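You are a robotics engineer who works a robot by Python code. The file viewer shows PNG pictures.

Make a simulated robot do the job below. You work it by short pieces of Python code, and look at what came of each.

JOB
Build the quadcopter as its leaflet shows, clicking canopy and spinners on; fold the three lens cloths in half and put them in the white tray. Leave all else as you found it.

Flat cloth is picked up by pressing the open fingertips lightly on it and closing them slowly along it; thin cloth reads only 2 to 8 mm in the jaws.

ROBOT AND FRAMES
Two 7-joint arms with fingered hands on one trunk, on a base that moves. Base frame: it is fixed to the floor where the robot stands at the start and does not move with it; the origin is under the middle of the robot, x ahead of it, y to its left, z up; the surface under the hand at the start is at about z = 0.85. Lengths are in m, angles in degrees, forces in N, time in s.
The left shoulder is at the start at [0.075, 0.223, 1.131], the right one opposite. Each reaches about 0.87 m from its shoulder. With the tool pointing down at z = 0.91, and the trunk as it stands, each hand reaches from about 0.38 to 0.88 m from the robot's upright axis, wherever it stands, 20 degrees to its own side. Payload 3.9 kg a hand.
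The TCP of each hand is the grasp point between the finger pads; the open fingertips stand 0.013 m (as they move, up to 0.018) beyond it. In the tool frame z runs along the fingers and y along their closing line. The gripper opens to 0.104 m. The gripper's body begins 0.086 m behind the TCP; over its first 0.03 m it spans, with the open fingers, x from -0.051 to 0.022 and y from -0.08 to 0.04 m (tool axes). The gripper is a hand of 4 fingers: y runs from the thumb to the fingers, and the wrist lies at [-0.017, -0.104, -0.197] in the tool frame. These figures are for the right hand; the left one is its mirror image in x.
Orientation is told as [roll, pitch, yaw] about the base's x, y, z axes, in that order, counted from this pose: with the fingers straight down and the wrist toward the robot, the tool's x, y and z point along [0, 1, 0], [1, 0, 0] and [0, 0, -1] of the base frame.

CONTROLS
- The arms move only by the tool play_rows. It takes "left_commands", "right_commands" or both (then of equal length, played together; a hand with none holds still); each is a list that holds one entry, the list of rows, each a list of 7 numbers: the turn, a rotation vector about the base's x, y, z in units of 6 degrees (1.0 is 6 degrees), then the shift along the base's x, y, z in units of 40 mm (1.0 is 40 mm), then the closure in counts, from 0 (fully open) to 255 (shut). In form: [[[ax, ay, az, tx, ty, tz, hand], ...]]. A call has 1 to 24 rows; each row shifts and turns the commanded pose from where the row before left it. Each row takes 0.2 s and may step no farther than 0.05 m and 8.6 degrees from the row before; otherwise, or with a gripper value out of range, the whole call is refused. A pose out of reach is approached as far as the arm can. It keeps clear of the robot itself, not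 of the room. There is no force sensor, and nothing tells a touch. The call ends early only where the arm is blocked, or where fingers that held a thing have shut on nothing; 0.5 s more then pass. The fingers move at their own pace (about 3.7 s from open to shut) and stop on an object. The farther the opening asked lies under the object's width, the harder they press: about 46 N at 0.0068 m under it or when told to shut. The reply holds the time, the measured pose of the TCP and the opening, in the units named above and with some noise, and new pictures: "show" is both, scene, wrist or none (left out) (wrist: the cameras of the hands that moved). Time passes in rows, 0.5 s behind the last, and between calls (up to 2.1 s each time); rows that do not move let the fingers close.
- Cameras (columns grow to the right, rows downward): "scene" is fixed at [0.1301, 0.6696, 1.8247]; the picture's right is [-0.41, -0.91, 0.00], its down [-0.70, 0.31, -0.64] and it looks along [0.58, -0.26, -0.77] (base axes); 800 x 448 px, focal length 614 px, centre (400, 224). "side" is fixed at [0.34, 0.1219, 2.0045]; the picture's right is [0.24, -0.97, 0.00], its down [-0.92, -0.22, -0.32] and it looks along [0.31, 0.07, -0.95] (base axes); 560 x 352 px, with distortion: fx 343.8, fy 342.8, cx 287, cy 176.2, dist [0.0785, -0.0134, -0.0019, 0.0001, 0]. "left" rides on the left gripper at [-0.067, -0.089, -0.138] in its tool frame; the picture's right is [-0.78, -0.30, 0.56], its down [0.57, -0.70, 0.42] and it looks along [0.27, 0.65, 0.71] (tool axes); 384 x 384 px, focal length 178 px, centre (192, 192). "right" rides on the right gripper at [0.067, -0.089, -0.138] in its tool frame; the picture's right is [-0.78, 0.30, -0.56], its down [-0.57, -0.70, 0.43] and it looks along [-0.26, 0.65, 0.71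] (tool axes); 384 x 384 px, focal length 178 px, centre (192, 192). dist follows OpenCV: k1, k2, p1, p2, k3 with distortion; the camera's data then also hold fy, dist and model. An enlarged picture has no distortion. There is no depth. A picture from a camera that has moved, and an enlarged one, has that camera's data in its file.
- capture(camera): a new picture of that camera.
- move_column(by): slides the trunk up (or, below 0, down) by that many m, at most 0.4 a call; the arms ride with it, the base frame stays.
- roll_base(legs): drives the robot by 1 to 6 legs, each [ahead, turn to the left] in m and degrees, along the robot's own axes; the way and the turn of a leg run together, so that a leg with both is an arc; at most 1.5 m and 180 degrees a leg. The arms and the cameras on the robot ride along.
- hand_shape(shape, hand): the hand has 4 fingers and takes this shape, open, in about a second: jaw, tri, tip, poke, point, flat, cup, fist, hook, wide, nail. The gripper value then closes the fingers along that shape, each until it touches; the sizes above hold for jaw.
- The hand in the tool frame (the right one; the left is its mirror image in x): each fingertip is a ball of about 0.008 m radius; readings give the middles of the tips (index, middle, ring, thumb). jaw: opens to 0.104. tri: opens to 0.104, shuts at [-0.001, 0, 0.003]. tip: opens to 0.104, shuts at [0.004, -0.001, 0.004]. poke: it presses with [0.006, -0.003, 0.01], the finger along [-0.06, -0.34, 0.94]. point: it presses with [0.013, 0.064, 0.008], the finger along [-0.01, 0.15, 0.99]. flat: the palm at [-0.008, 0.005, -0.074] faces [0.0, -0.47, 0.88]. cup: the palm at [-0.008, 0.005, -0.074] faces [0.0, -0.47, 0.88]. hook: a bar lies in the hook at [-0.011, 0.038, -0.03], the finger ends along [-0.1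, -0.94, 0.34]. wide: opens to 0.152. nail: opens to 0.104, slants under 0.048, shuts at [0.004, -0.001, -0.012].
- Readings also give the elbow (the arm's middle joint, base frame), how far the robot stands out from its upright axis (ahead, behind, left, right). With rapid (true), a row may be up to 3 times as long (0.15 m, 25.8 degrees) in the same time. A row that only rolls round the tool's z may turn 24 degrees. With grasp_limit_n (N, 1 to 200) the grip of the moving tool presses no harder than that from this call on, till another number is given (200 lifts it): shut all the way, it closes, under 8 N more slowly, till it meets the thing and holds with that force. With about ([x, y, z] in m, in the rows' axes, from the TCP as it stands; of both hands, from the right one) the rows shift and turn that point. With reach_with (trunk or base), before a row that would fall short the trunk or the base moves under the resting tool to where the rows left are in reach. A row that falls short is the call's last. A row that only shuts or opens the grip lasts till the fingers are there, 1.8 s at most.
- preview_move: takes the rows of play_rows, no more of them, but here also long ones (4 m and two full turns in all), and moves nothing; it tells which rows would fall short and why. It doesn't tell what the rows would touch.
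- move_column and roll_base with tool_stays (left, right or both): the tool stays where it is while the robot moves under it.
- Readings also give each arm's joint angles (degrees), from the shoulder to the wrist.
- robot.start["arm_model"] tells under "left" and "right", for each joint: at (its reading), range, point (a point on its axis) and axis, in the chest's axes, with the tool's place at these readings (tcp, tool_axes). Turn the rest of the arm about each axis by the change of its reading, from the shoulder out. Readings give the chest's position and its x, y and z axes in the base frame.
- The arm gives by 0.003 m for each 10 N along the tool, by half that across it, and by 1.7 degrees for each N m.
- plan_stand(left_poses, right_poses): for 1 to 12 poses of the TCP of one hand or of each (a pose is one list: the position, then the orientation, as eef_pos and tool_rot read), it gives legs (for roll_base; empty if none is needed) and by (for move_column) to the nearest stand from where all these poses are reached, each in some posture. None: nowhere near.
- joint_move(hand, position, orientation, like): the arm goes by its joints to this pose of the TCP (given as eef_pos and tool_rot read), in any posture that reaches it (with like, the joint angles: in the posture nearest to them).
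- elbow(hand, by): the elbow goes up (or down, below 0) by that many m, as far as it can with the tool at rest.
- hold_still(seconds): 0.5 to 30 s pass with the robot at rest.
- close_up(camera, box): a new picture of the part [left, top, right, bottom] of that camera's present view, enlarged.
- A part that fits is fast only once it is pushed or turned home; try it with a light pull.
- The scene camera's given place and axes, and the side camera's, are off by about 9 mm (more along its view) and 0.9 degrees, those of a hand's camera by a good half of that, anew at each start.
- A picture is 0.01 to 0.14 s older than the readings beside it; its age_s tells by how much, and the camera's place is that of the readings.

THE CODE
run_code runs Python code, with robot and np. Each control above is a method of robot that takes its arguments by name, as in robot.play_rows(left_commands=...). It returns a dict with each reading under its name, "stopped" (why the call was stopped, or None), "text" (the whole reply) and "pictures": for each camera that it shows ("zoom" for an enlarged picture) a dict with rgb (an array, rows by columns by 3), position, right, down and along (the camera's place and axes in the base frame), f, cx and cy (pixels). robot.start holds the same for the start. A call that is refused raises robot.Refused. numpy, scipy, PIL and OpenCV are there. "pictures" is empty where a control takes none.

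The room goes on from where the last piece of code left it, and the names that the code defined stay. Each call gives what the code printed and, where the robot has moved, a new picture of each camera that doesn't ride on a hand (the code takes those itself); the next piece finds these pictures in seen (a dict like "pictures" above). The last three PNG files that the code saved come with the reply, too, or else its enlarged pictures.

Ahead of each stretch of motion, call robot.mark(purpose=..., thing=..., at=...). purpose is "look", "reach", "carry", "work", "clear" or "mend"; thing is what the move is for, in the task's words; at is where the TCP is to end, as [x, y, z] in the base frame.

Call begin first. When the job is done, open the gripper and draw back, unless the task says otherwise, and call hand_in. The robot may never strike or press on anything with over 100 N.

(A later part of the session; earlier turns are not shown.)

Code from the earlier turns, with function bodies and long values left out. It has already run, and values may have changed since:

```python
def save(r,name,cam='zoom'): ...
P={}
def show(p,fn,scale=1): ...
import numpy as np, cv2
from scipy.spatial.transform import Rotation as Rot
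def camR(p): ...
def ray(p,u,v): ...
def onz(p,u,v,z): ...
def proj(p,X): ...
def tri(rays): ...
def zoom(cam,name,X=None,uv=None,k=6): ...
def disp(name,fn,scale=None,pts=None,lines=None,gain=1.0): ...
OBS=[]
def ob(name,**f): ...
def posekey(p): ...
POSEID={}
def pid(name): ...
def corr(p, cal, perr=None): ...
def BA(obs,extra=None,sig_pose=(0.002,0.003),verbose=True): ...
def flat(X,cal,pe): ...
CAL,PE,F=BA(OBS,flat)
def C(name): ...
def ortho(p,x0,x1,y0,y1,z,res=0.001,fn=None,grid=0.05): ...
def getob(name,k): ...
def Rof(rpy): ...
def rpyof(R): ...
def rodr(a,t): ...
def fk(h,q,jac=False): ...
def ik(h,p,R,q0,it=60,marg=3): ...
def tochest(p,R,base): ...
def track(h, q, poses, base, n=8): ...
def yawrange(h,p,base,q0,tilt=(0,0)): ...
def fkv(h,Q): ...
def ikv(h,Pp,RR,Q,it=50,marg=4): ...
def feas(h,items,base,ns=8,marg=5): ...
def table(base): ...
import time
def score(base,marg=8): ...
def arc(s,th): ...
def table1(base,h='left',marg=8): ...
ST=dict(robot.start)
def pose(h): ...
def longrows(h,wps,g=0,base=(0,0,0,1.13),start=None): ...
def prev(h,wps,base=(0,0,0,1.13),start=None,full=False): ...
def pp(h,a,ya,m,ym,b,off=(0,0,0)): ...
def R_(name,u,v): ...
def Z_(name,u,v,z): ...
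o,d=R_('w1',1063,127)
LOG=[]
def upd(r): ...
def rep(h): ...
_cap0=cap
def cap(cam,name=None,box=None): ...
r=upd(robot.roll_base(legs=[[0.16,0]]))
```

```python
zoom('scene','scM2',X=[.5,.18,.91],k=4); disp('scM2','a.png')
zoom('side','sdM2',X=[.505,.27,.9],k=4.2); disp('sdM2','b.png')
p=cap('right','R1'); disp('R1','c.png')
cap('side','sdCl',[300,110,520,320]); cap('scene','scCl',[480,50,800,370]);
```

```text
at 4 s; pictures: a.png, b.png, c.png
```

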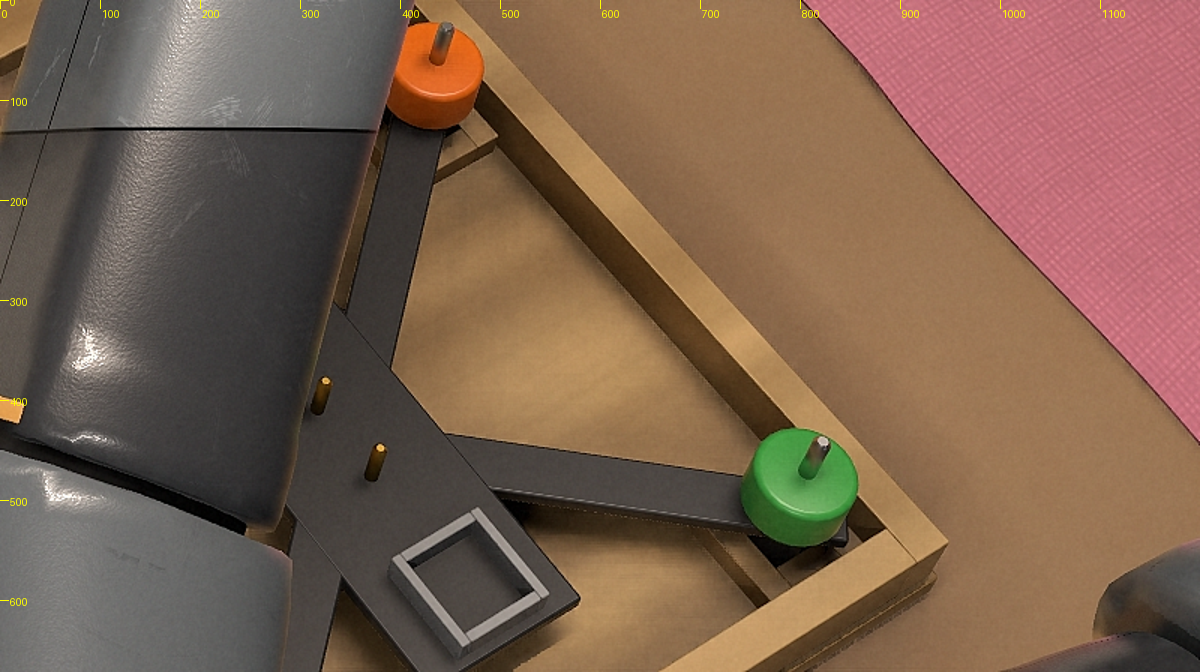

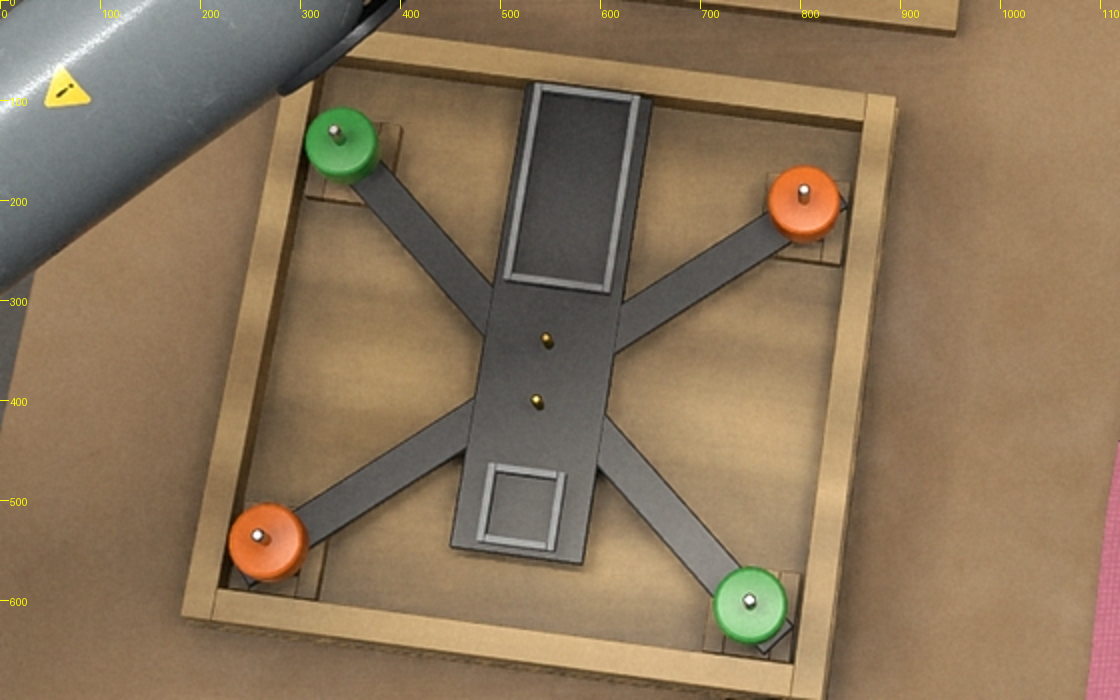

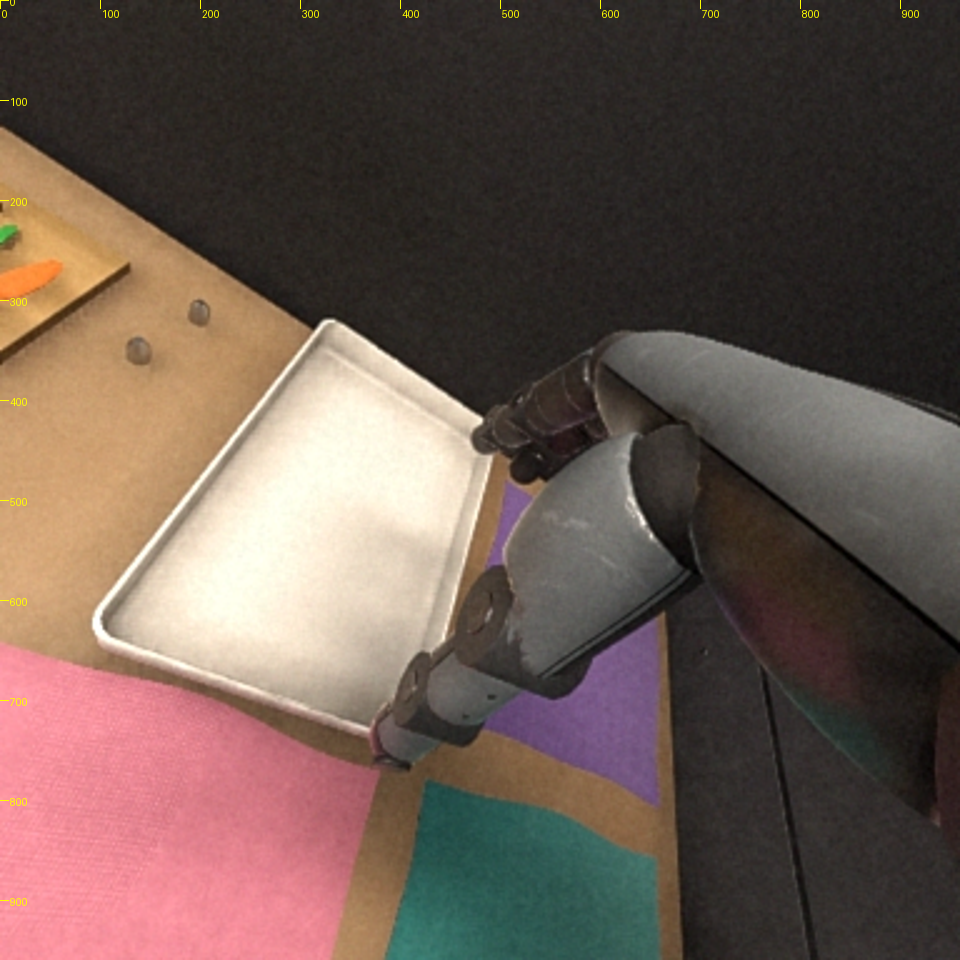

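```python
for p in P.values():
    if 'st' not in p: p['st']={k:v for k,v in robot.start.items() if k not in('pictures',)}
ob('L1a',o1=(327.5,483),g1=(519,428.5),o2=(643,369.5),g2=(758,712),sp4=(806,87),wFL=(38,474),wFR=(456,117),camNR=(88,783),camNL=(32,843),camFR=(33,727),pg4=(793.5,770),pg3=(587,588))
ob('L1b',fcH1=(389.5,266),fcH2=(432.5,319),fcFL=(336,291),fcFR=(423,211),camFL=(495,407),camFR=(554,347),camNR=(608,402),camNL=(549,463),batFL=(157,424),batFR=(252,374),batNR=(312,605),batNL=(207,653),sp1=(356,803),canFR=(691,653),canFL=(567,853),canNR=(868,771),o1=(848,102.5),batNRb=(367,630),camNLb=(591,494),camNRb=(649,435))
ob('L1c',mFL=(135,501),mFR=(932,14),pinB=(829,642.5),bNL=(616,555),bNR=(803,447),bFR=(455,71),bFL=(301,168))
ob('scM2',mFR=(446.5,27),mNR=(823,441.5),pinB=(326,380.5),pinF=(380.5,447.5),pNR=(580,598))
ob('sdM2',mFL=(335,130),mFR=(804,189.5),mNR=(749.5,600.5),mNL=(258,535),bFL=(534,83),bFR=(641,95),bNL=(504,278),bNR=(610,293))
ob('sdQ',pg4=(407,583))
ob('R1',sp4=(139,345),sp3=(199,305),wFR=(130,262))
def armJ(h,st):
    q=st[h+'_joint angles']; p,R,J,pts=fk(h,q,True); Rc=np.array(st['chest axes']).T
    return np.vstack([Rc@J[:3],Rc@J[3:]])
STAND={}
def standid(st):
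    c=np.array(st['chest position'][:2])
    for k,v in STAND.items():
        if np.linalg.norm(v[0]-c)<0.006 and abs(v[1]-st['robot x, y, heading'][2])<1.5: return k
    STAND[len(STAND)]=(c,st['robot x, y, heading'][2]); return len(STAND)-1
M=dict(cal={},dq={'left':np.zeros(7),'right':np.zeros(7)},stand={},pe={})
def armerr(h,st,m,J=None):
    # twist (at TCP): true = told + e
    if J is None: J=armJ(h,st)
    e=J@m['dq'][h]; s=m['stand'].get(standid(st))
    if s is not None:
        r=np.array(st[h+'_eef_pos'])-np.array(st['chest position']); e=e+np.array([s[0]-s[2]*r[1],s[1]+s[2]*r[0],0,0,0,s[2]])
    return e
def corr2(p,m):
    h=p['cam']
    if h in('scene','side'): return corr(p,m['cal'])
    if 'J' not in p: p['J']=armJ(h,p['st'])
    e=armerr(h,p['st'],m,p['J'])+m['pe'].get(p.get('pid'),0)
    r=np.array(p['position'])-np.array(p['st'][h+'_eef_pos'])
    return corr(p,m['cal'],np.r_[e[:3]+np.cross(e[3:],r),e[3:]])
TOOLPTS={}   # name -> (hand, tool xyz) for points fixed on a hand, per picture
def BA2(extra=None,verbose=True,sp=(0.0006,0.0012),quiet=()):
    global F
    obs=OBS; cams=['scene','side','left','right']; cnt={}
    for o in obs: cnt.setdefault(o[1],set()).add((P[o[0]]['cam'],pid(o[0])))
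    feats=[k for k in cnt if len(cnt[k])>1]; obs=[o for o in obs if o[1] in feats]
    pids=sorted({pid(o[0]) for o in obs}-{None}); names=sorted({o[0] for o in obs})
    sids=sorted({standid(P[n]['st']) for n in names if pid(n) is not None}-{0})
    X0=np.array([F[k] if k in F else tri([ray(corr2(P[o[0]],M),o[2],o[3]) for o in obs if o[1]==k])[0] for k in feats]); fi={k:i for i,k in enumerate(feats)}
    grp={n:(np.array([fi[o[1]] for o in obs if o[0]==n]),np.array([o[2:] for o in obs if o[0]==n])) for n in names}
    a=38; b=a+3*len(sids); n0=b+6*len(pids)
    def un(x): return dict(cal={c:x[6*i:6*i+6] for i,c in enumerate(cams)},dq={'left':x[24:31],'right':x[31:38]},stand={k:x[a+3*i:a+3*i+3] for i,k in enumerate(sids)},pe={k:x[b+6*i:b+6*i+6] for i,k in enumerate(pids)}),x[n0:].reshape(-1,3)
    sig=np.r_[np.tile([.006,.006,.012,.01,.01,.01],2),np.tile([.004,.004,.005,.006,.006,.006],2),[0.004]*14,np.tile([.0015,.0015,.002],len(sids)),np.tile([sp[0]]*3+[sp[1]]*3,len(pids))]
    x0=np.r_[np.concatenate([M['cal'].get(c,np.zeros(6)) for c in cams]),M['dq']['left'],M['dq']['right'],np.concatenate([M['stand'].get(k,np.zeros(3)) for k in sids]+[np.zeros(0)]),np.concatenate([M['pe'].get(k,np.zeros(6)) for k in pids]),X0.ravel()]
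    def rimg(m,X,n): return (proj(corr2(P[n],m),X[grp[n][0]])-grp[n][1])
    def res(x):
        m,X=un(x); r=[rimg(m,X,n).ravel()/0.7 for n in names]
        r=np.concatenate(r); r=r/(1+(r/2)**2)**0.25
        return np.concatenate([r,x[:n0]/sig]+([np.array(extra(dict(zip(feats,X)),m))] if extra else []))
    x=x0
    for it in range(6):
        r0=res(x); Jm=np.empty((len(r0),len(x)))
        for i in range(len(x)):
            xx=x.copy(); xx[i]+=1e-6; Jm[:,i]=(res(xx)-r0)/1e-6
        dx=np.linalg.lstsq(Jm,-r0,rcond=None)[0]; x=x+dx
        if np.abs(dx).max()<2e-5: break
    m,X=un(x); M.update(m); F=dict(F,**dict(zip(feats,X))); M['cov']=np.linalg.inv(Jm.T@Jm)
    if verbose:
        print('; '.join('%s %.2f%s'%(n,np.sqrt((np.linalg.norm(rimg(m,X,n),axis=1)**2).mean()),[(feats[i],round(float(e),1)) for i,e in zip(grp[n][0],np.linalg.norm(rimg(m,X,n),axis=1)) if e>2] or '') for n in names))
        sd=np.sqrt(np.diag(M['cov']))
        for i,c in enumerate(cams): print(c,(m['cal'][c][:3]*1000).round(1),np.degrees(m['cal'][c][3:]).round(2),'+-',(sd[6*i:6*i+3]*1000).round(1))
        print('dq',np.degrees(m['dq']['left']).round(2),np.degrees(m['dq']['right']).round(2),'stand',m['stand'])
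        for k in pids: print(k,POSEID[k][0],(m['pe'][k][:3]*1000).round(1),np.degrees(m['pe'][k][3:]).round(2),end=' | ')
        print()
def C(name):
    p=P[name] if isinstance(name,str) else name
    return corr2(p,M)
def flat(X,m):
    r=[]
    for g in [['camNLb','camNRb','fcNLb','fcNRb','batNRb'],['sp1','sp2','sp3','sp4'],['o1','o2','g1','g2'],['mFL','mNL','mFR','mNR'],['sFL','sFR','sNR','sNL'],['pinB','pinF']]:
        z=np.array([X[k][2] for k in g]); r+=list((z-z.mean())/0.0003)
    return r
t=time.time(); BA2(flat); print(time.time()-t)
for k in ['camNLb','fcH1','fcH2','fcFL','fcFR','fcNR','fcNL','pinB','pinF','mFL','mFR','mNL','mNR']: print(k,F[k])
print(armerr('left',ST,M))
```

```text
L1a 13.41[('o1', 12.7), ('g1', 13.9), ('o2', 14.1), ('g2', 16.2), ('sp4', 12.0), ('wFL', 12.3), ('wFR', 13.2), ('camNR', 14.1), ('camNL', 16.2), ('camFR', 13.6), ('pg4', 2.9), ('pg3', 14.8)]; L1b 14.17[('fcH1', 12.9), ('fcH2', 13.2), ('fcFL', 13.9), ('fcFR', 12.8), ('camFL', 13.7), ('camFR', 13.9), ('camNR', 14.2), ('camNL', 15.1), ('batFL', 13.4), ('batFR', 13.5), ('batNR', 14.4), ('batNL', 14.3), ('sp1', 15.5), ('canFR', 14.4), ('canFL', 15.9), ('canNR', 15.8), ('o1', 12.9), ('batNRb', 14.1), ('camNLb', 14.3), ('camNRb', 14.5)]; L1c 18.29[('mFL', 23.3), ('mFR', 23.5), ('pinB', 16.7), ('bNL', 17.9), ('bNR', 14.6), ('bFR', 16.5), ('bFL', 12.7)]; LF 21.23[('pinB', 19.1), ('pinF', 21.1), ('sFL', 21.6), ('sFR', 20.8), ('sNR', 22.3), ('sNL', 22.9), ('bNL', 19.5), ('bNR', 18.2), ('pNL', 23.8), ('pNR', 22.3)]; LQ 13.36[('o1', 11.6), ('g1', 12.5), ('o2', 12.5), ('g2', 14.0), ('sp3', 12.8), ('sp4', 12.5), ('wFL', 12.5), ('wFR', 14.5), ('camNL', 14.9), ('camNR', 13.6), ('camFR', 13.1), ('camNLb', 13.7), ('camNRb', 13.1), ('g2a', 14.8), ('g2b', 13.9)]; R1 2.67[('sp4', 2.4), ('sp3', 2.3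), ('wFR', 3.3)]; RQ 16.15[('o1', 18.2), ('g1', 16.5), ('o2', 15.1), ('g2', 21.1), ('sp3', 6.4), ('sp4', 8.1), ('wFR', 8.4), ('g2b', 16.6), ('pg1', 16.8), ('pg2', 19.3), ('pg3', 22.1)]; scF 55.16[('pinF', 53.4), ('sFL', 56.9), ('sFR', 57.4), ('sNR', 57.8), ('sNL', 56.2), ('bNL', 51.3), ('pNL', 52.6)]; scM 21.86[('mFL', 8.7), ('mNL', 9.1), ('pinF', 35.7)]; scM2 30.97[('mFR', 18.2), ('mNR', 16.8), ('pinB', 36.0), ('pinF', 36.0), ('pNR', 39.9)]; scP 45.78[('batFL', 43.0), ('batFR', 44.2), ('batNR', 43.8), ('batNL', 42.2), ('fcFL', 44.2), ('fcFR', 46.4), ('fcNR', 46.9), ('fcNL', 45.2), ('fcH1', 45.7), ('fcH2', 45.8), ('camFL', 46.8), ('camFR', 47.6), ('camNR', 47.3), ('camNL', 46.3), ('o1', 53.9), ('camNLb', 46.1), ('camNRb', 45.8), ('fcNLb', 44.6), ('fcNRb', 45.9), ('batNRb', 42.6)]; scP2 42.48[('sp1', 41.1), ('sp2', 38.4), ('canFL', 44.6), ('canFR', 48.0), ('canNR', 48.6), ('mFL', 13.4), ('wNL', 51.4)]; scQ 54.53[('o1', 53.8), ('g1', 54.7), ('o2', 55.0), ('sp3', 56.9), ('sp4', 54.5), ('wFL', 48.5), ('wFR', 52.1), ('o1a', 52.5), ('o1b', 52.9), ('g1a', 54.3), ('g1b', 55.9), ('o2a', 56.0), ('o2b', 57.3), ('g2b', 54.8), ('pg1', 55.5), ('pg2', 55.7), ('pg3', 55.9)]; sdF 11.11[('pinB', 10.2), ('pinF', 12.4), ('sFL', 11.9), ('sFR', 11.7), ('sNR', 11.4), ('sNL', 11.2), ('bNL', 10.5), ('bNR', 10.2), ('pNL', 12.3), ('pNR', 11.3), ('mFL', 14.9), ('mFR', 2.0), ('mNL', 14.7)]; sdM 10.85[('mNL', 14.5), ('pinB', 10.7), ('pinF', 12.1)]; sdM2 6.83[('mFL', 10.7), ('mNL', 10.5), ('bFL', 6.2), ('bNL', 7.0), ('bNR', 7.6)]; sdP 9.31[('batFL', 8.8), ('batFR', 8.1), ('batNR', 9.8), ('batNL', 9.4), ('fcFL', 8.7), ('fcFR', 8.9), ('fcNR', 8.9), ('fcNL', 9.0), ('fcH1', 8.7), ('fcH2', 9.1), ('camFL', 8.7), ('camFR', 8.8), ('camNR', 9.9), ('camNL', 8.7), ('sp1', 10.2), ('sp2', 11.5), ('canFL', 9.4), ('canFR',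 9.7), ('canNR', 9.0), ('o1', 10.0), ('g1', 10.4), ('g2', 11.0), ('wFL', 9.0), ('camNLb', 8.8), ('camNRb', 8.8), ('fcNLb', 9.0), ('fcNRb', 8.7), ('batNRb', 8.9)]; sdQ 9.56[('o1', 10.0), ('g1', 10.5), ('o2', 10.7), ('g2', 11.1), ('sp3', 6.7), ('sp4', 7.9), ('wFR', 10.2), ('wNL', 10.8), ('o1a', 8.4), ('o1b', 9.2), ('g1a', 8.5), ('g1b', 9.5), ('o2a', 8.3), ('o2b', 9.4), ('g2a', 10.6), ('g2b', 11.7), ('pg1', 9.3), ('pg2', 10.1), ('pg3', 10.2), ('pg4', 5.8)]
scene [ 2.6 -0.1  6.7] [ 0.06  0.12 -0.55] +- [4.7 4.7 6.2]
side [ 0.4 -0.7  1.7] [-0.03 -0.01  0.02] +- [5.  5.  6.1]
left [-2.2  1.5 -0.8] [0.11 0.   0.01] +- [3.2 3.2 3.7]
right [0.7 0.5 1.1] [ 0.01 -0.08  0.04] +- [3.5 3.4 4.2]
dq [-0.04  0.02 -0.   -0.06 -0.   -0.05  0.01] [-0.    0.05 -0.02 -0.01 -0.04  0.02 -0.02] stand {1: array([-0.0005,  0.0001,  0.0003])}
0 left [0.2 0.  0.2] [-0.01 -0.02  0.01] | 1 right [-0.2 -0.  -0.2] [-0.01  0.01  0.02] | 2 left [-0.2  0.  -0.2] [ 0.01  0.02 -0.01] | 3 right [0.3 0.  0.2] [ 0.01 -0.01 -0.02] | 
1.566046953201294
camNLb [0.7762 0.3714 0.8572]
fcH1 [0.8657 0.3898 0.8665]
fcH2 [0.8425 0.3856 0.8658]
fcFL [0.8688 0.4085 0.8671]
fcFR [0.8759 0.3734 0.8655]
fcNR [0.8405 0.3665 0.863 ]
fcNL [0.8336 0.4016 0.8646]
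pinB [0.5159 0.2732 0.897 ]
pinF [0.4927 0.2709 0.897 ]
mFL [0.569  0.3702 0.9399]
mFR [0.5823 0.1881 0.9399]
mNL [0.416  0.353  0.9399]
mNR [0.4286 0.171  0.9399]
[-0.      0.0006 -0.0003  0.0002  0.0014  0.0017]
at 4 s; pictures: none, as the robot has not moved
```

```python
def BA2(extra=None,verbose=True,sp=(0.0006,0.0012),reinit=False,iters=8):
    global F
    obs=OBS; cams=['scene','side','left','right']; cnt={}
    for o in obs: cnt.setdefault(o[1],set()).add((P[o[0]]['cam'],pid(o[0])))
    feats=[k for k in cnt if len(cnt[k])>1]; obs=[o for o in obs if o[1] in feats]
    pids=sorted({pid(o[0]) for o in obs}-{None}); names=sorted({o[0] for o in obs})
    sids=sorted({standid(P[n]['st']) for n in names if pid(n) is not None}-{0})
    X0=np.array([F[k] if (k in F and not reinit) else tri([ray(corr2(P[o[0]],M),o[2],o[3]) for o in obs if o[1]==k])[0] for k in feats]); fi={k:i for i,k in enumerate(feats)}
    grp={n:(np.array([fi[o[1]] for o in obs if o[0]==n]),np.array([o[2:] for o in obs if o[0]==n])) for n in names}
    a=38; b=a+3*len(sids); n0=b+6*len(pids)
    def un(x): return dict(cal={c:x[6*i:6*i+6] for i,c in enumerate(cams)},dq={'left':x[24:31],'right':x[31:38]},stand={k:x[a+3*i:a+3*i+3] for i,k in enumerate(sids)},pe={k:x[b+6*i:b+6*i+6] for i,k in enumerate(pids)}),x[n0:].reshape(-1,3)
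    sig=np.r_[np.tile([.006,.006,.012,.01,.01,.01],2),np.tile([.004,.004,.005,.006,.006,.006],2),[0.004]*14,np.tile([.0015,.0015,.002],len(sids)),np.tile([sp[0]]*3+[sp[1]]*3,len(pids))]
    x=np.r_[np.concatenate([M['cal'].get(c,np.zeros(6)) for c in cams]),M['dq']['left'],M['dq']['right'],np.concatenate([M['stand'].get(k,np.zeros(3)) for k in sids]+[np.zeros(0)]),np.concatenate([M['pe'].get(k,np.zeros(6)) for k in pids]),X0.ravel()]
    nimg=2*len(obs); order=np.concatenate([grp[n][0] for n in names])
    def rimg(m,X,n): return (proj(corr2(P[n],m),X[grp[n][0]])-grp[n][1])
    def tail(x,m,X): return np.concatenate([x[:n0]/sig]+([np.array(extra(dict(zip(feats,X)),m))] if extra else []))
    def res(x,qs=None):
        m,X=un(x)
        if qs is None: qs={n:corr2(P[n],m) for n in names}
        return np.concatenate([(proj(qs[n],X[grp[n][0]])-grp[n][1]).ravel()/0.7 for n in names]+[tail(x,m,X)])
    for it in range(iters):
        r0=res(x); Jm=np.empty((len(r0),len(x))); m,X=un(x); qs={n:corr2(P[n],m) for n in names}
        for i in range(len(x)):
            xx=x.copy(); xx[i]+=1e-6; Jm[:,i]=(res(xx,qs if i>=n0 else None)-r0)/1e-6
        w=np.ones(len(r0))
        if it>0: w[:nimg]=1/np.sqrt(1+(r0[:nimg]/2.5)**2)
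        dx=np.linalg.lstsq(Jm*w[:,None],-r0*w,rcond=None)[0]; x=x+dx
        if it>1 and np.abs(dx).max()<2e-5: break
    m,X=un(x); M.update(m); F=dict(F,**dict(zip(feats,X))); M['cov']=np.linalg.inv((Jm*w[:,None]).T@(Jm*w[:,None]))
    if verbose:
        print('; '.join('%s %.2f%s'%(n,np.sqrt((np.linalg.norm(rimg(m,X,n),axis=1)**2).mean()),[(feats[i],round(float(e),1)) for i,e in zip(grp[n][0],np.linalg.norm(rimg(m,X,n),axis=1)) if e>2][:4] or '') for n in names))
        sd=np.sqrt(np.diag(M['cov']))
        for i,c in enumerate(cams): print(c,(m['cal'][c][:3]*1000).round(1),np.degrees(m['cal'][c][3:]).round(2),'+-',(sd[6*i:6*i+3]*1000).round(1))
        print('dq',np.degrees(m['dq']['left']).round(2),np.degrees(m['dq']['right']).round(2),'stand',m['stand'])
        for k in pids: print(k,POSEID[k][0],(m['pe'][k][:3]*1000).round(1),np.degrees(m['pe'][k][3:]).round(2),end=' | ')
        print()
M=dict(cal={k:v.copy() for k,v in CAL.items()},dq={'left':np.zeros(7),'right':np.zeros(7)},stand={},pe={})
BA2(flat,reinit=True)
for k in ['camNLb','fcH1','fcH2','fcFL','fcFR','fcNR','fcNL','pinB','pinF','mFL','mFR','mNL','mNR']: print(k,F[k])
print(armerr('left',ST,M))
```

```text
L1a 0.57; L1b 0.32; L1c 0.51; LF 0.56; LQ 0.51; R1 1.11; RQ 0.40; scF 0.35; scM 0.24; scM2 0.22; scP 0.36; scP2 0.33; scQ 0.30; sdF 0.47; sdM 0.24; sdM2 0.52; sdP 0.47; sdQ 0.35
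scene [ 4.5  2.4 24.6] [ 0.64  0.37 -0.59] +- [3.6 3.1 5.6]
side [-2.4 -1.5  4.1] [-0.24 -0.39  0.07] +- [3.5 3.5 5.4]
left [-5.8  3.  -2.9] [0.12 0.11 0.03] +- [2.8 2.7 3.4]
right [3.8 2.2 3.3] [ 0.08 -0.19 -0.03] +- [3.1 3.1 3.7]
dq [ 0.    0.06  0.08 -0.13 -0.06 -0.06  0.02] [-0.04  0.18  0.   -0.11 -0.09  0.07  0.01] stand {1: array([-0.0007, -0.0001,  0.0001])}
0 left [0.1 0.2 0.1] [-0.01 -0.02  0.01] | 1 right [-0.2 -0.2 -0.2] [-0.02  0.02  0.01] | 2 left [-0.2 -0.1 -0.1] [ 0.01  0.02 -0.01] | 3 right [0.3 0.1 0.2] [ 0.01 -0.02 -0.01] | 
camNLb [0.7779 0.3684 0.8542]
fcH1 [0.8682 0.3876 0.8628]
fcH2 [0.8447 0.3833 0.8625]
fcFL [0.8719 0.4064 0.8621]
fcFR [0.8785 0.3712 0.8618]
fcNR [0.8423 0.3642 0.8605]
fcNL [0.8355 0.3995 0.8616]
pinB [0.5162 0.27   0.8989]
pinF [0.4923 0.2673 0.8988]
mFL [0.5717 0.3686 0.9197]
mFR [0.5917 0.186  0.9197]
mNL [0.4167 0.3514 0.9197]
mNR [0.4367 0.1687 0.9197]
[ 0.0003  0.0012  0.0008  0.0009 -0.001   0.0035]
at 4 s; pictures: none, as the robot has not moved
```

```python
def RT(yaw,ty=0,tx=0): return Rof([0,0,yaw])@Rot.from_euler('yx',[ty,tx],degrees=True).as_matrix()
CMD={h:pose(h) for h in('left','right')}; GR={'left':0,'right':0}
def sync(*hs):
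    for h in hs or ('left','right'): CMD[h]=pose(h)
def densify(start,wps,v,w,rnd):
    # wps: list of (p,R); returns dense samples and cost coordinate
    ps=[start[0]];Rs=[start[1]]
    for p,R in wps:
        p0,Rr=ps[-1],Rs[-1]; p=np.array(p,float); rv=Rot.from_matrix(R@Rr.T).as_rotvec()
        n=max(1,int(np.ceil(40*max(np.linalg.norm(p-p0)/v,np.degrees(np.linalg.norm(rv))/w))))
        s=np.linspace(0,1,n+1)[1:]
        ps+=list(p0+s[:,None]*(p-p0)); Rs+=list(Rot.from_rotvec(s[:,None]*rv).as_matrix()@Rr)
    ps=np.array(ps); q=Rot.from_matrix(np.array(Rs)).as_quat()
    for i in range(1,len(q)):
        if q[i]@q[i-1]<0: q[i]*=-1
    k=int(rnd*40)
    if k>0:
        ker=np.ones(k)/k; sm=lambda a:np.stack([np.convolve(np.r_[[c[0]]*k,c,[c[-1]]*k],ker,'valid') for c in a.T],1)
        ps=sm(ps); q=sm(q)
    return ps,q
def plan(h,wps,v=0.04,w=8.0,rnd=1.5,n=None,start=None):
    ps,q=densify(start or CMD[h],wps,v,w,rnd)
    if n is None: n=max(1,int(np.ceil((len(ps)-1)/40)))
    idx=np.round(np.linspace(0,len(ps)-1,n+1)).astype(int)
    return [(ps[i],Rot.from_quat(q[i]).as_matrix()) for i in idx[1:]]
def torows(h,path,g):
    p,R=CMD[h]; rows=[]; g=[GR[h] if g is None else g]*len(path) if np.ndim(g)==0 else g
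    for (q,Rq),gi in zip(path,g):
        rows.append([float(x) for x in np.r_[np.degrees(Rot.from_matrix(Rq@R.T).as_rotvec())/6,(q-p)/0.04,gi]]); p,R=q,Rq
    return rows
def play(left=None,right=None,gl=None,gr=None,check=True,dry=False,**kw):
    paths={h:p for h,p in(('left',left),('right',right)) if p is not None}; n=max(len(p) for p in paths.values())
    gs={'left':gl,'right':gr}
    for h in paths:
        paths[h]=list(paths[h])+[paths[h][-1]]*(n-len(paths[h]))
        if np.ndim(gs[h])>0: gs[h]=list(gs[h])+[gs[h][-1]]*(n-len(gs[h]))
    rows={h:torows(h,paths[h],gs[h]) for h in paths}
    if check or dry:
        t=robot.preview_move(**{h+'_commands':[rows[h][:24]] for h in rows})['text']
        if dry: return n,t
        if not t.startswith('every'): raise RuntimeError(t)
    for i in range(0,n,24):
        r=upd(robot.play_rows(**{h+'_commands':[rows[h][i:i+24]] for h in rows},**kw))
        for h in rows: CMD[h]=paths[h][min(n,i+24)-1]; GR[h]=rows[h][min(n,i+24)-1][6]
        if r.get('stopped'): break
    for h in rows:
        p,R=pose(h); rep(h); print('   lag mm',((p-CMD[h][0])*1000).round(1),'deg',np.degrees(Rot.from_matrix(R@CMD[h][1].T).as_rotvec()).round(2),'tips',ST[h+'_fingertips'][0],ST[h+'_fingertips'][3])
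    return r
def cnt(wd): return float(np.clip(255*(1-wd/0.104),0,255))
Rfc=RT(100.5,-5)
path=plan('left',[([0.80,0.375,0.99],RT(80,-4)),([0.852,0.384,0.925],Rfc)],v=0.04,w=8)
print(len(path))
r=play(left=path,gl=cnt(0.047))
```

```text
15
left pos [0.8531, 0.3839, 0.9247] rot [-5.1, 0.0, 100.5] w 0.0475 elb [0.4952, 0.3408, 1.1079] q [57.1, 38.8, -47.8, 58.4, 31.4, -104.9, 122.0]
   lag mm [ 1.1 -0.1 -0.3] deg [ 0.02 -0.1  -0.  ] tips [-0.0097, 0.0308, -0.0116] [-0.0004, -0.0319, -0.0132]
at 8 s; pictures: scene, side
```

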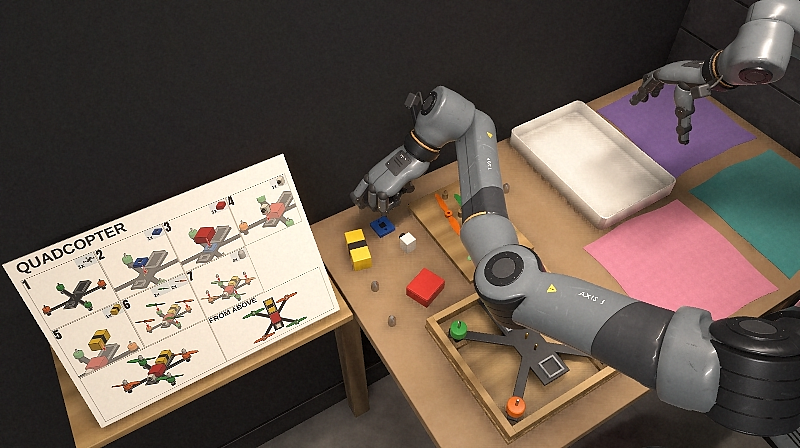

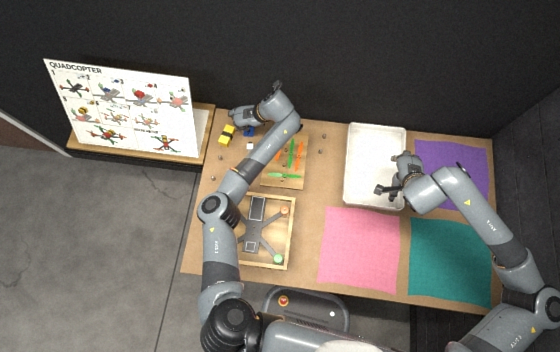

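```python
def tipsW(h,true=True):
    p,R=pose(h)
    if true:
        e=armerr(h,ST,M); p=p+e[:3]; R=Rot.from_rotvec(e[3:]).as_matrix()@R
    return p+np.array(ST[h+'_fingertips'])@R.T
T=tipsW('left'); print(T)
cap('left','L2'); disp('L2','a.png',pts=list(T))
zoom('left','L2a',X=[.855,.385,.89],k=2.5); disp('L2a','b.png',gain=1.4)
zoom('scene','sc2',X=[.853,.385,.91],k=5); disp('sc2','c.png',gain=1.6)
```

```text
[[0.8555 0.4175 0.9376]
 [0.8393 0.3787 0.9702]
 [0.8202 0.3715 0.9767]
 [0.858  0.3541 0.9383]]
at 8 s; pictures: a.png, b.png, c.png
```

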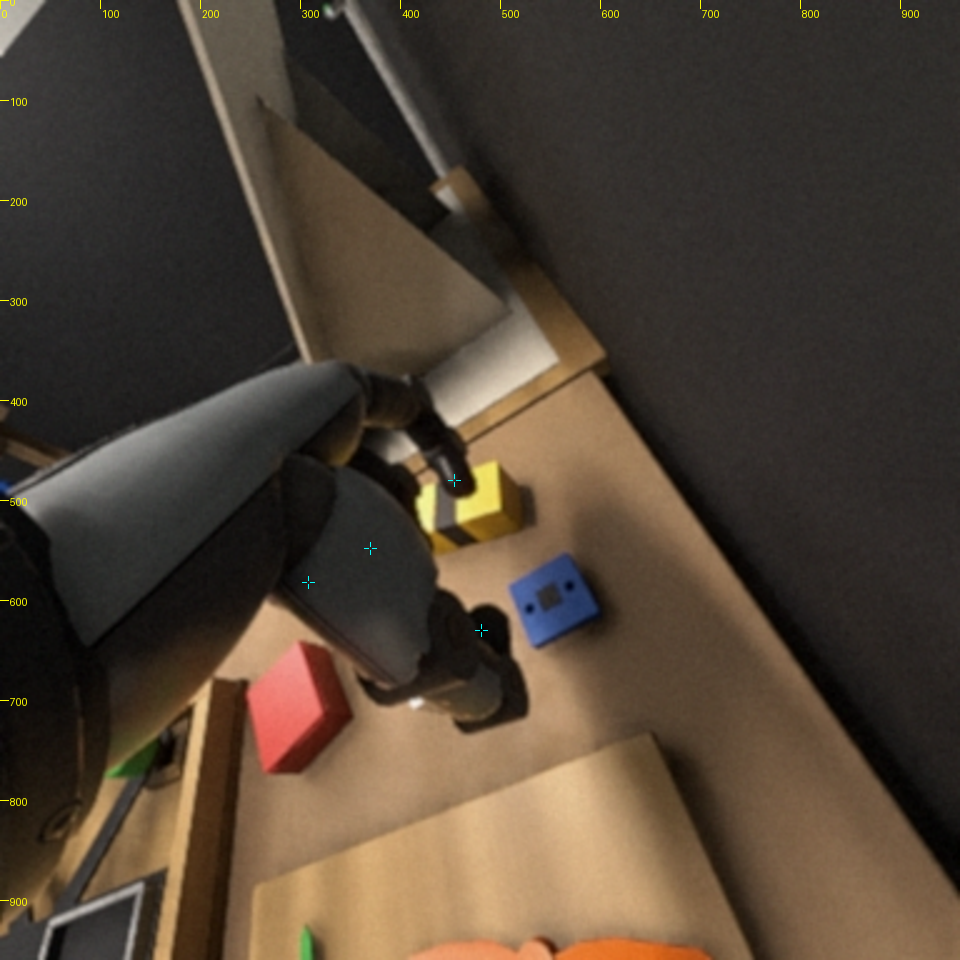

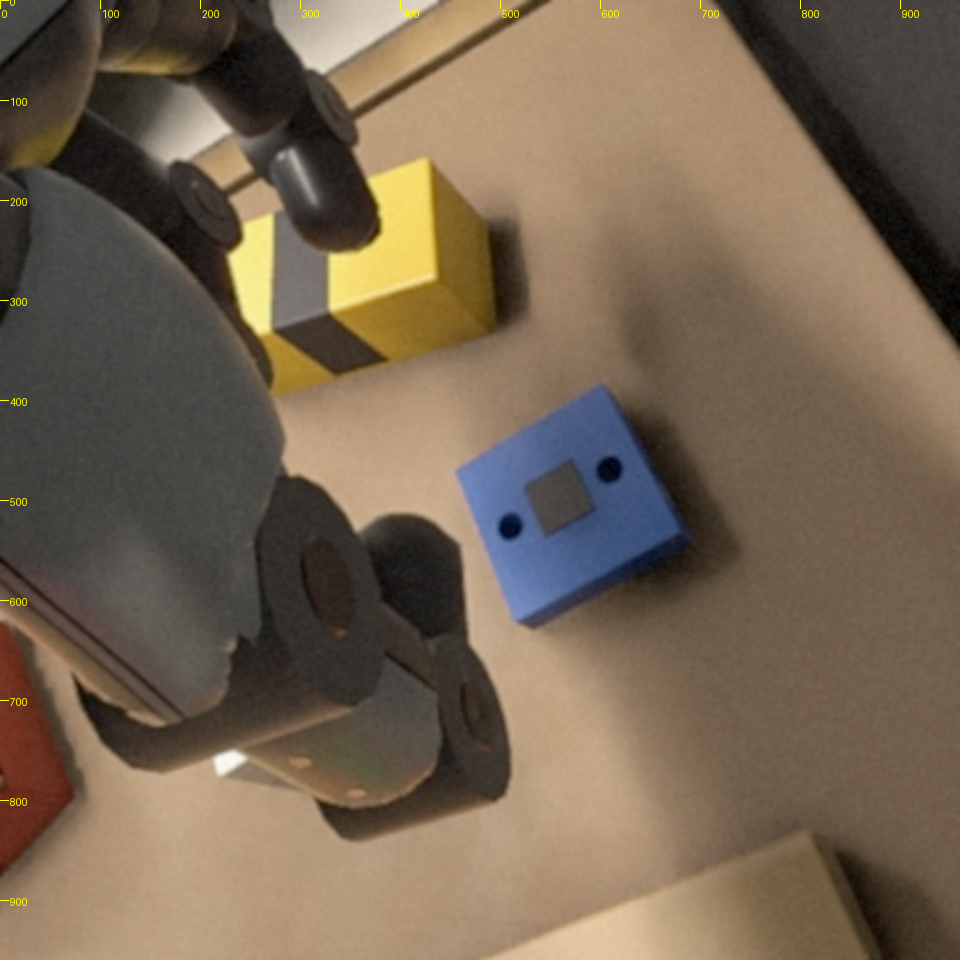

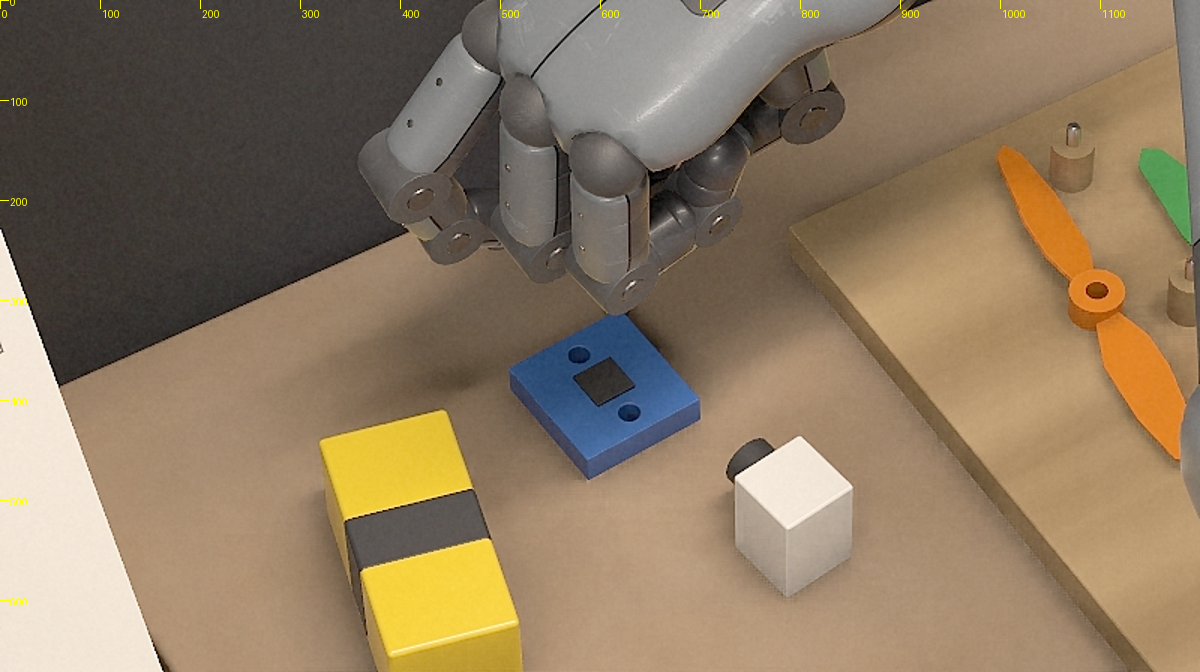

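```python
def truepose(h,st=None):
    st=st or ST; p=np.array(st[h+'_eef_pos']); R=Rof(st[h+'_tool_rot']); e=armerr(h,st,M); return p+e[:3],Rot.from_rotvec(e[3:]).as_matrix()@R
def ontool(name,u,v,h,axis,val):
    p,R=truepose(h,P[name]['st']); o,d=R_(name,u,v); o=R.T@(o-p); d=R.T@d; return o+d*(val-o[axis])/d[axis]
print('idx DIP',ontool('sc2',461,241,'left',0,-0.001),'PIP',ontool('sc2',419,198,'left',0,-0.001))
print('th IP',ontool('sc2',718,225,'left',0,0.011),'MCP',ontool('sc2',817,118,'left',0,0.013))
print('handcam idx DIP',ontool('L2a',333,108,'left',0,-0.02),'th IP',ontool('L2a',477,710,'left',0,-0.011),'MCP',ontool('L2a',330,585,'left',0,-0.013))
ob('L2a',fcH1=(609,469),fcH2=(510,526.5),fcFL=(603,384),fcNL=(456,471),fcFR=(682,530),batFL=(429,157),batFR=(437,279),wFL=(808,830))
zoom('side','sd2',X=[.853,.385,.93],k=6); disp('sd2','a.png',gain=1.6)
zoom('left','L2b',X=T[0],k=6); disp('L2b','b.png',gain=2,pts=[T[0]])
zoom('left','L2c',X=T[3],k=6); disp('L2c','c.png',gain=2,pts=[T[3]])
```

```text
idx DIP [-0.001   0.0414 -0.0281] PIP [-0.001   0.0532 -0.0541]
th IP [ 0.011  -0.0286  0.0032] MCP [ 0.013  -0.0565 -0.0236]
handcam idx DIP [-0.02    0.0252 -0.0367] th IP [-0.011  -0.0587 -0.039 ] MCP [-0.013  -0.0511 -0.0622]
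at 8 s; pictures: a.png, b.png, c.png
```

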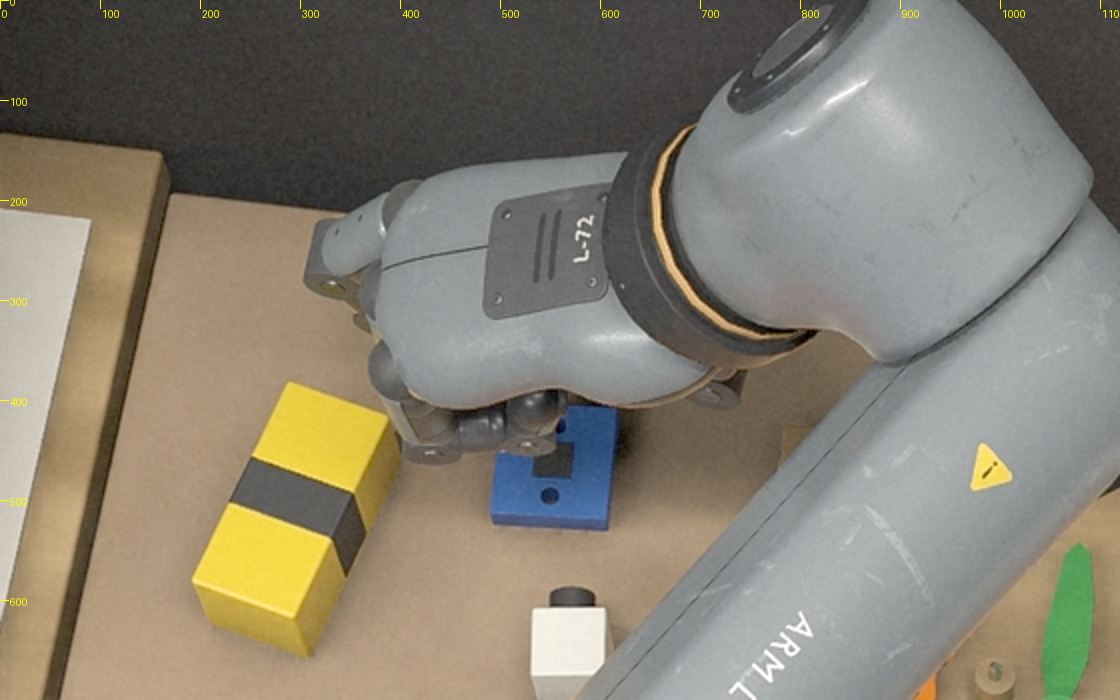

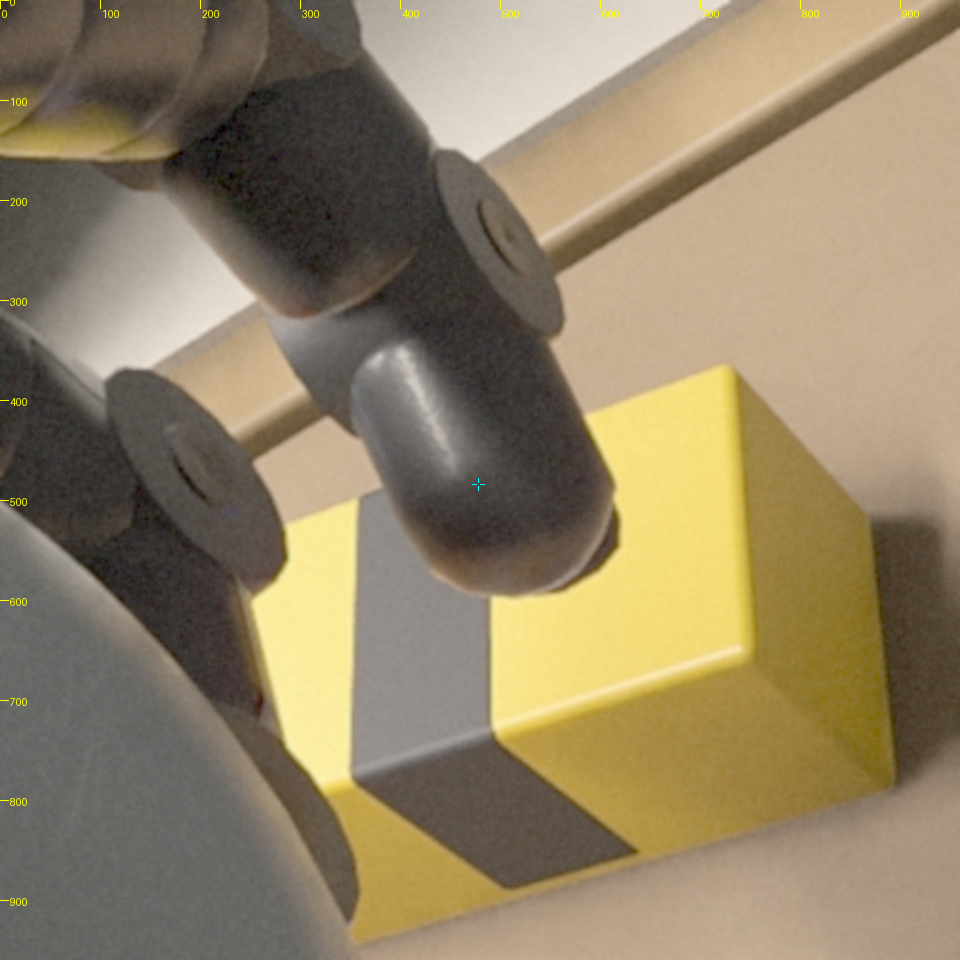

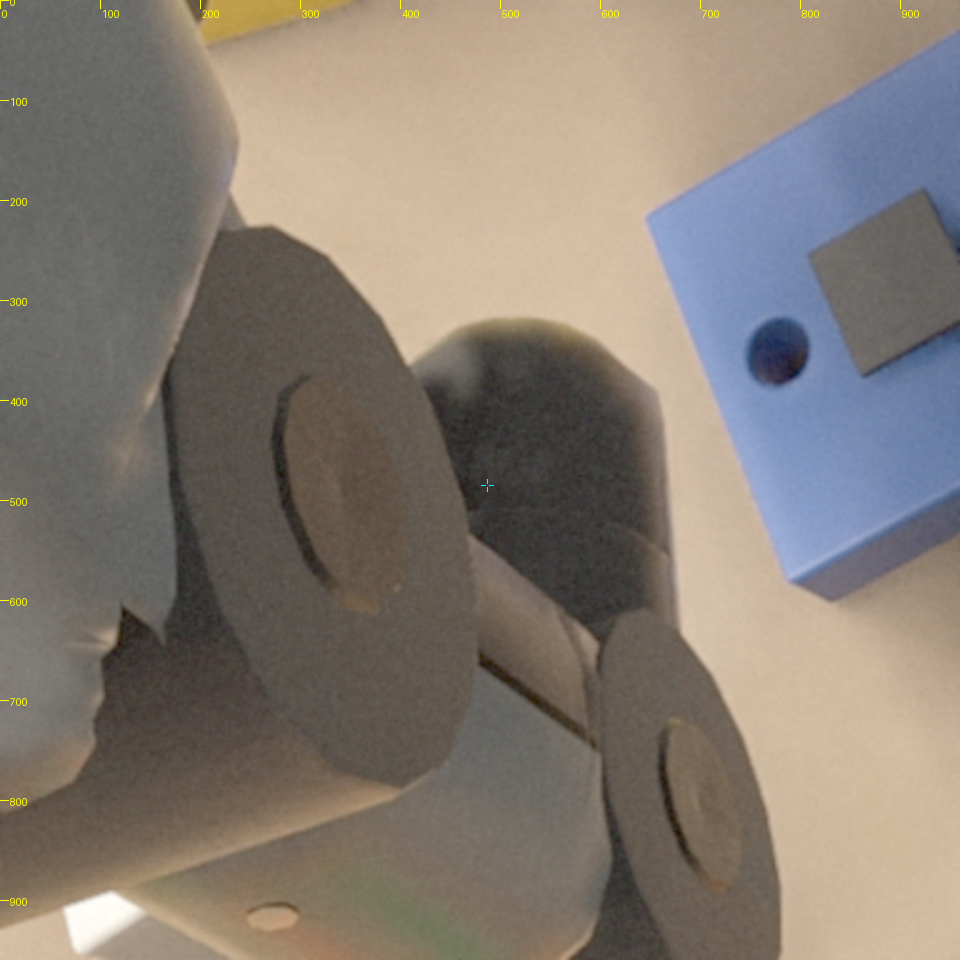

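```python
TIPOBS=[]
def tipob(name,h,i,u,v,s=0.0008):
    p=P[name]; TIPOBS.append((name,h,np.array(p['st'][h+'_fingertips'][i]),np.array([u,v])/p['scale'],s))
tipob('L2b','left',0,505,497.7); tipob('L2c','left',3,525,458)
def extra(X,m):
    r=flat(X,m)
    for name,h,t,uv,s in TIPOBS:
        p=P[name]; st=p['st']; W=np.array(st[h+'_eef_pos'])+Rof(st[h+'_tool_rot'])@t
        if p['cam']==h: q=corr(p,m['cal'])
        else:
            q=corr2(p,m); e=armerr(h,st,m); W=W+e[:3]
        r+=list((proj(q,W)-uv)/(s*p['f']/np.linalg.norm(W-q['position'])))
    return r
ob('L2b',batFL=(731,364),batFR=(747,655)); ob('L2c',fcH2=(777.5,351.5),fcNL=(646,216),fcNR=(788,579),fcNRb=(832,601))
BA2(extra)
for k in ['camNLb','fcH1','fcH2','fcFL','fcFR','fcNR','fcNL','batFR','pinB','pinF']: print(k,F[k])
print(armerr('left',ST,M), M['pe'][pid('L2a')])
```

```text
L1a 0.55; L1b 0.36; L1c 0.52; L2a 0.44; L2b 0.48; L2c 0.25; LF 0.56; LQ 0.55; R1 1.14; RQ 0.45; scF 0.35; scM 0.26; scM2 0.23; scP 0.41; scP2 0.32; scQ 0.31; sdF 0.46; sdM 0.26; sdM2 0.54; sdP 0.58; sdQ 0.37
scene [ 8.8  2.5 19.7] [ 0.74  0.42 -0.42] +- [2.6 2.2 4.1]
side [ 3.1  0.1 -1.2] [-0.15 -0.33  0.22] +- [3.  3.1 4.4]
left [-0.9  0.9 -6.2] [ 0.22  0.23 -0.04] +- [0.8 0.9 1.8]
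right [6.4 6.5 5.2] [ 0.07 -0.21  0.03] +- [2.9 2.5 2.8]
dq [ 0.2  -0.57 -0.19 -0.17 -0.48 -0.39 -0.05] [-0.09  0.25 -0.02 -0.1  -0.1   0.09 -0.03] stand {1: array([-0.0016, -0.0002,  0.0006])}
0 left [ 0.   0.4 -0.1] [-0.02 -0.01  0.02] | 1 right [-0.3 -0.4 -0.3] [-0.02  0.02  0.01] | 2 left [-0.   0.5 -0.3] [0.02 0.01 0.02] | 3 right [0.3 0.2 0.3] [ 0.02 -0.02 -0.01] | 4 left [ 0.  -0.6  0.5] [ 0.    0.   -0.03] | 
camNLb [0.7772 0.365  0.849 ]
fcH1 [0.8681 0.3847 0.8575]
fcH2 [0.8444 0.3803 0.8573]
fcFL [0.8719 0.4036 0.8568]
fcFR [0.8785 0.3683 0.8566]
fcNR [0.8409 0.3615 0.8571]
fcNL [0.8346 0.3965 0.8571]
batFR [0.8481 0.4298 0.8803]
pinB [0.5137 0.2651 0.8949]
pinF [0.4896 0.2624 0.8948]
[ 0.0003 -0.0042  0.0002  0.0077  0.0042 -0.0046] [ 0.     -0.0006  0.0005  0.0001  0.0001 -0.0005]
at 8 s; pictures: none, as the robot has not moved
```

```python
def curerr(h):
    e=armerr(h,ST,M); 
    pp_=np.array(ST[h+'_eef_pos']); best=None
    for n,p in P.items():
        if p['cam']==h and p.get('pid') in M['pe']:
            d=np.linalg.norm(np.array(p['st'][h+'_eef_pos'])-pp_)+0.002*np.abs(np.array(p['st'][h+'_joint angles'])-ST[h+'_joint angles']).max()
            if best is None or d<best[0]: best=(d,p['pid'])
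    if best: e=e+M['pe'][best[1]]*np.exp(-best[0]/0.15)
    return e
def told(h,p,R,lag=True):
    e=curerr(h); p=np.array(p,float)-e[:3]; R=Rot.from_rotvec(-e[3:]).as_matrix()@R
    if lag:
        pm,Rm=pose(h); p=p-(pm-CMD[h][0])
    return p,R
ZT=0.849
fc=(F['fcH1']+F['fcH2'])/2
mid=np.array([-0.0048,-0.0006,-0.0124])
tgt=np.array([fc[0],fc[1],ZT+0.008+0.002])+Rof([0,0,100.5])@np.array([-0.0015,-0.001,0])-Rfc@mid
p,R=told('left',tgt,Rfc); print(tgt,p)
path=plan('left',[(p+[0,0,0.035],R),(p,R)],v=0.014,rnd=1.0)
r=play(left=path,gl=cnt(0.042),grasp_limit_n=8)
T=tipsW('left')
zoom('left','L3',X=[fc[0],fc[1],0.857],k=3.5); disp('L3','a.png',gain=1.4,pts=[T[0],T[3]])
zoom('scene','sc3',X=[fc[0],fc[1],0.87],k=6); disp('sc3','b.png',gain=1.6,pts=[T[0],T[3]])
zoom('side','sd3',X=[fc[0],fc[1],0.87],k=6); disp('sd3','c.png',gain=1.6,pts=[T[0],T[3]])
```

```text
[0.8542 0.3817 0.8462] [0.8527 0.3866 0.8459]
left pos [0.8528, 0.3869, 0.8454] rot [-5.2, 0.3, 100.7] w 0.0421 elb [0.493, 0.3209, 1.0852] q [54.8, 33.8, -52.0, 48.6, 31.1, -94.9, 124.5]
   lag mm [ 0.1  0.3 -0.5] deg [ 0.19 -0.   -0.09] tips [-0.0104, 0.0281, -0.011] [-0.001, -0.0302, -0.0134]
at 10 s; pictures: scene, side, a.png, b.png, c.png
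```

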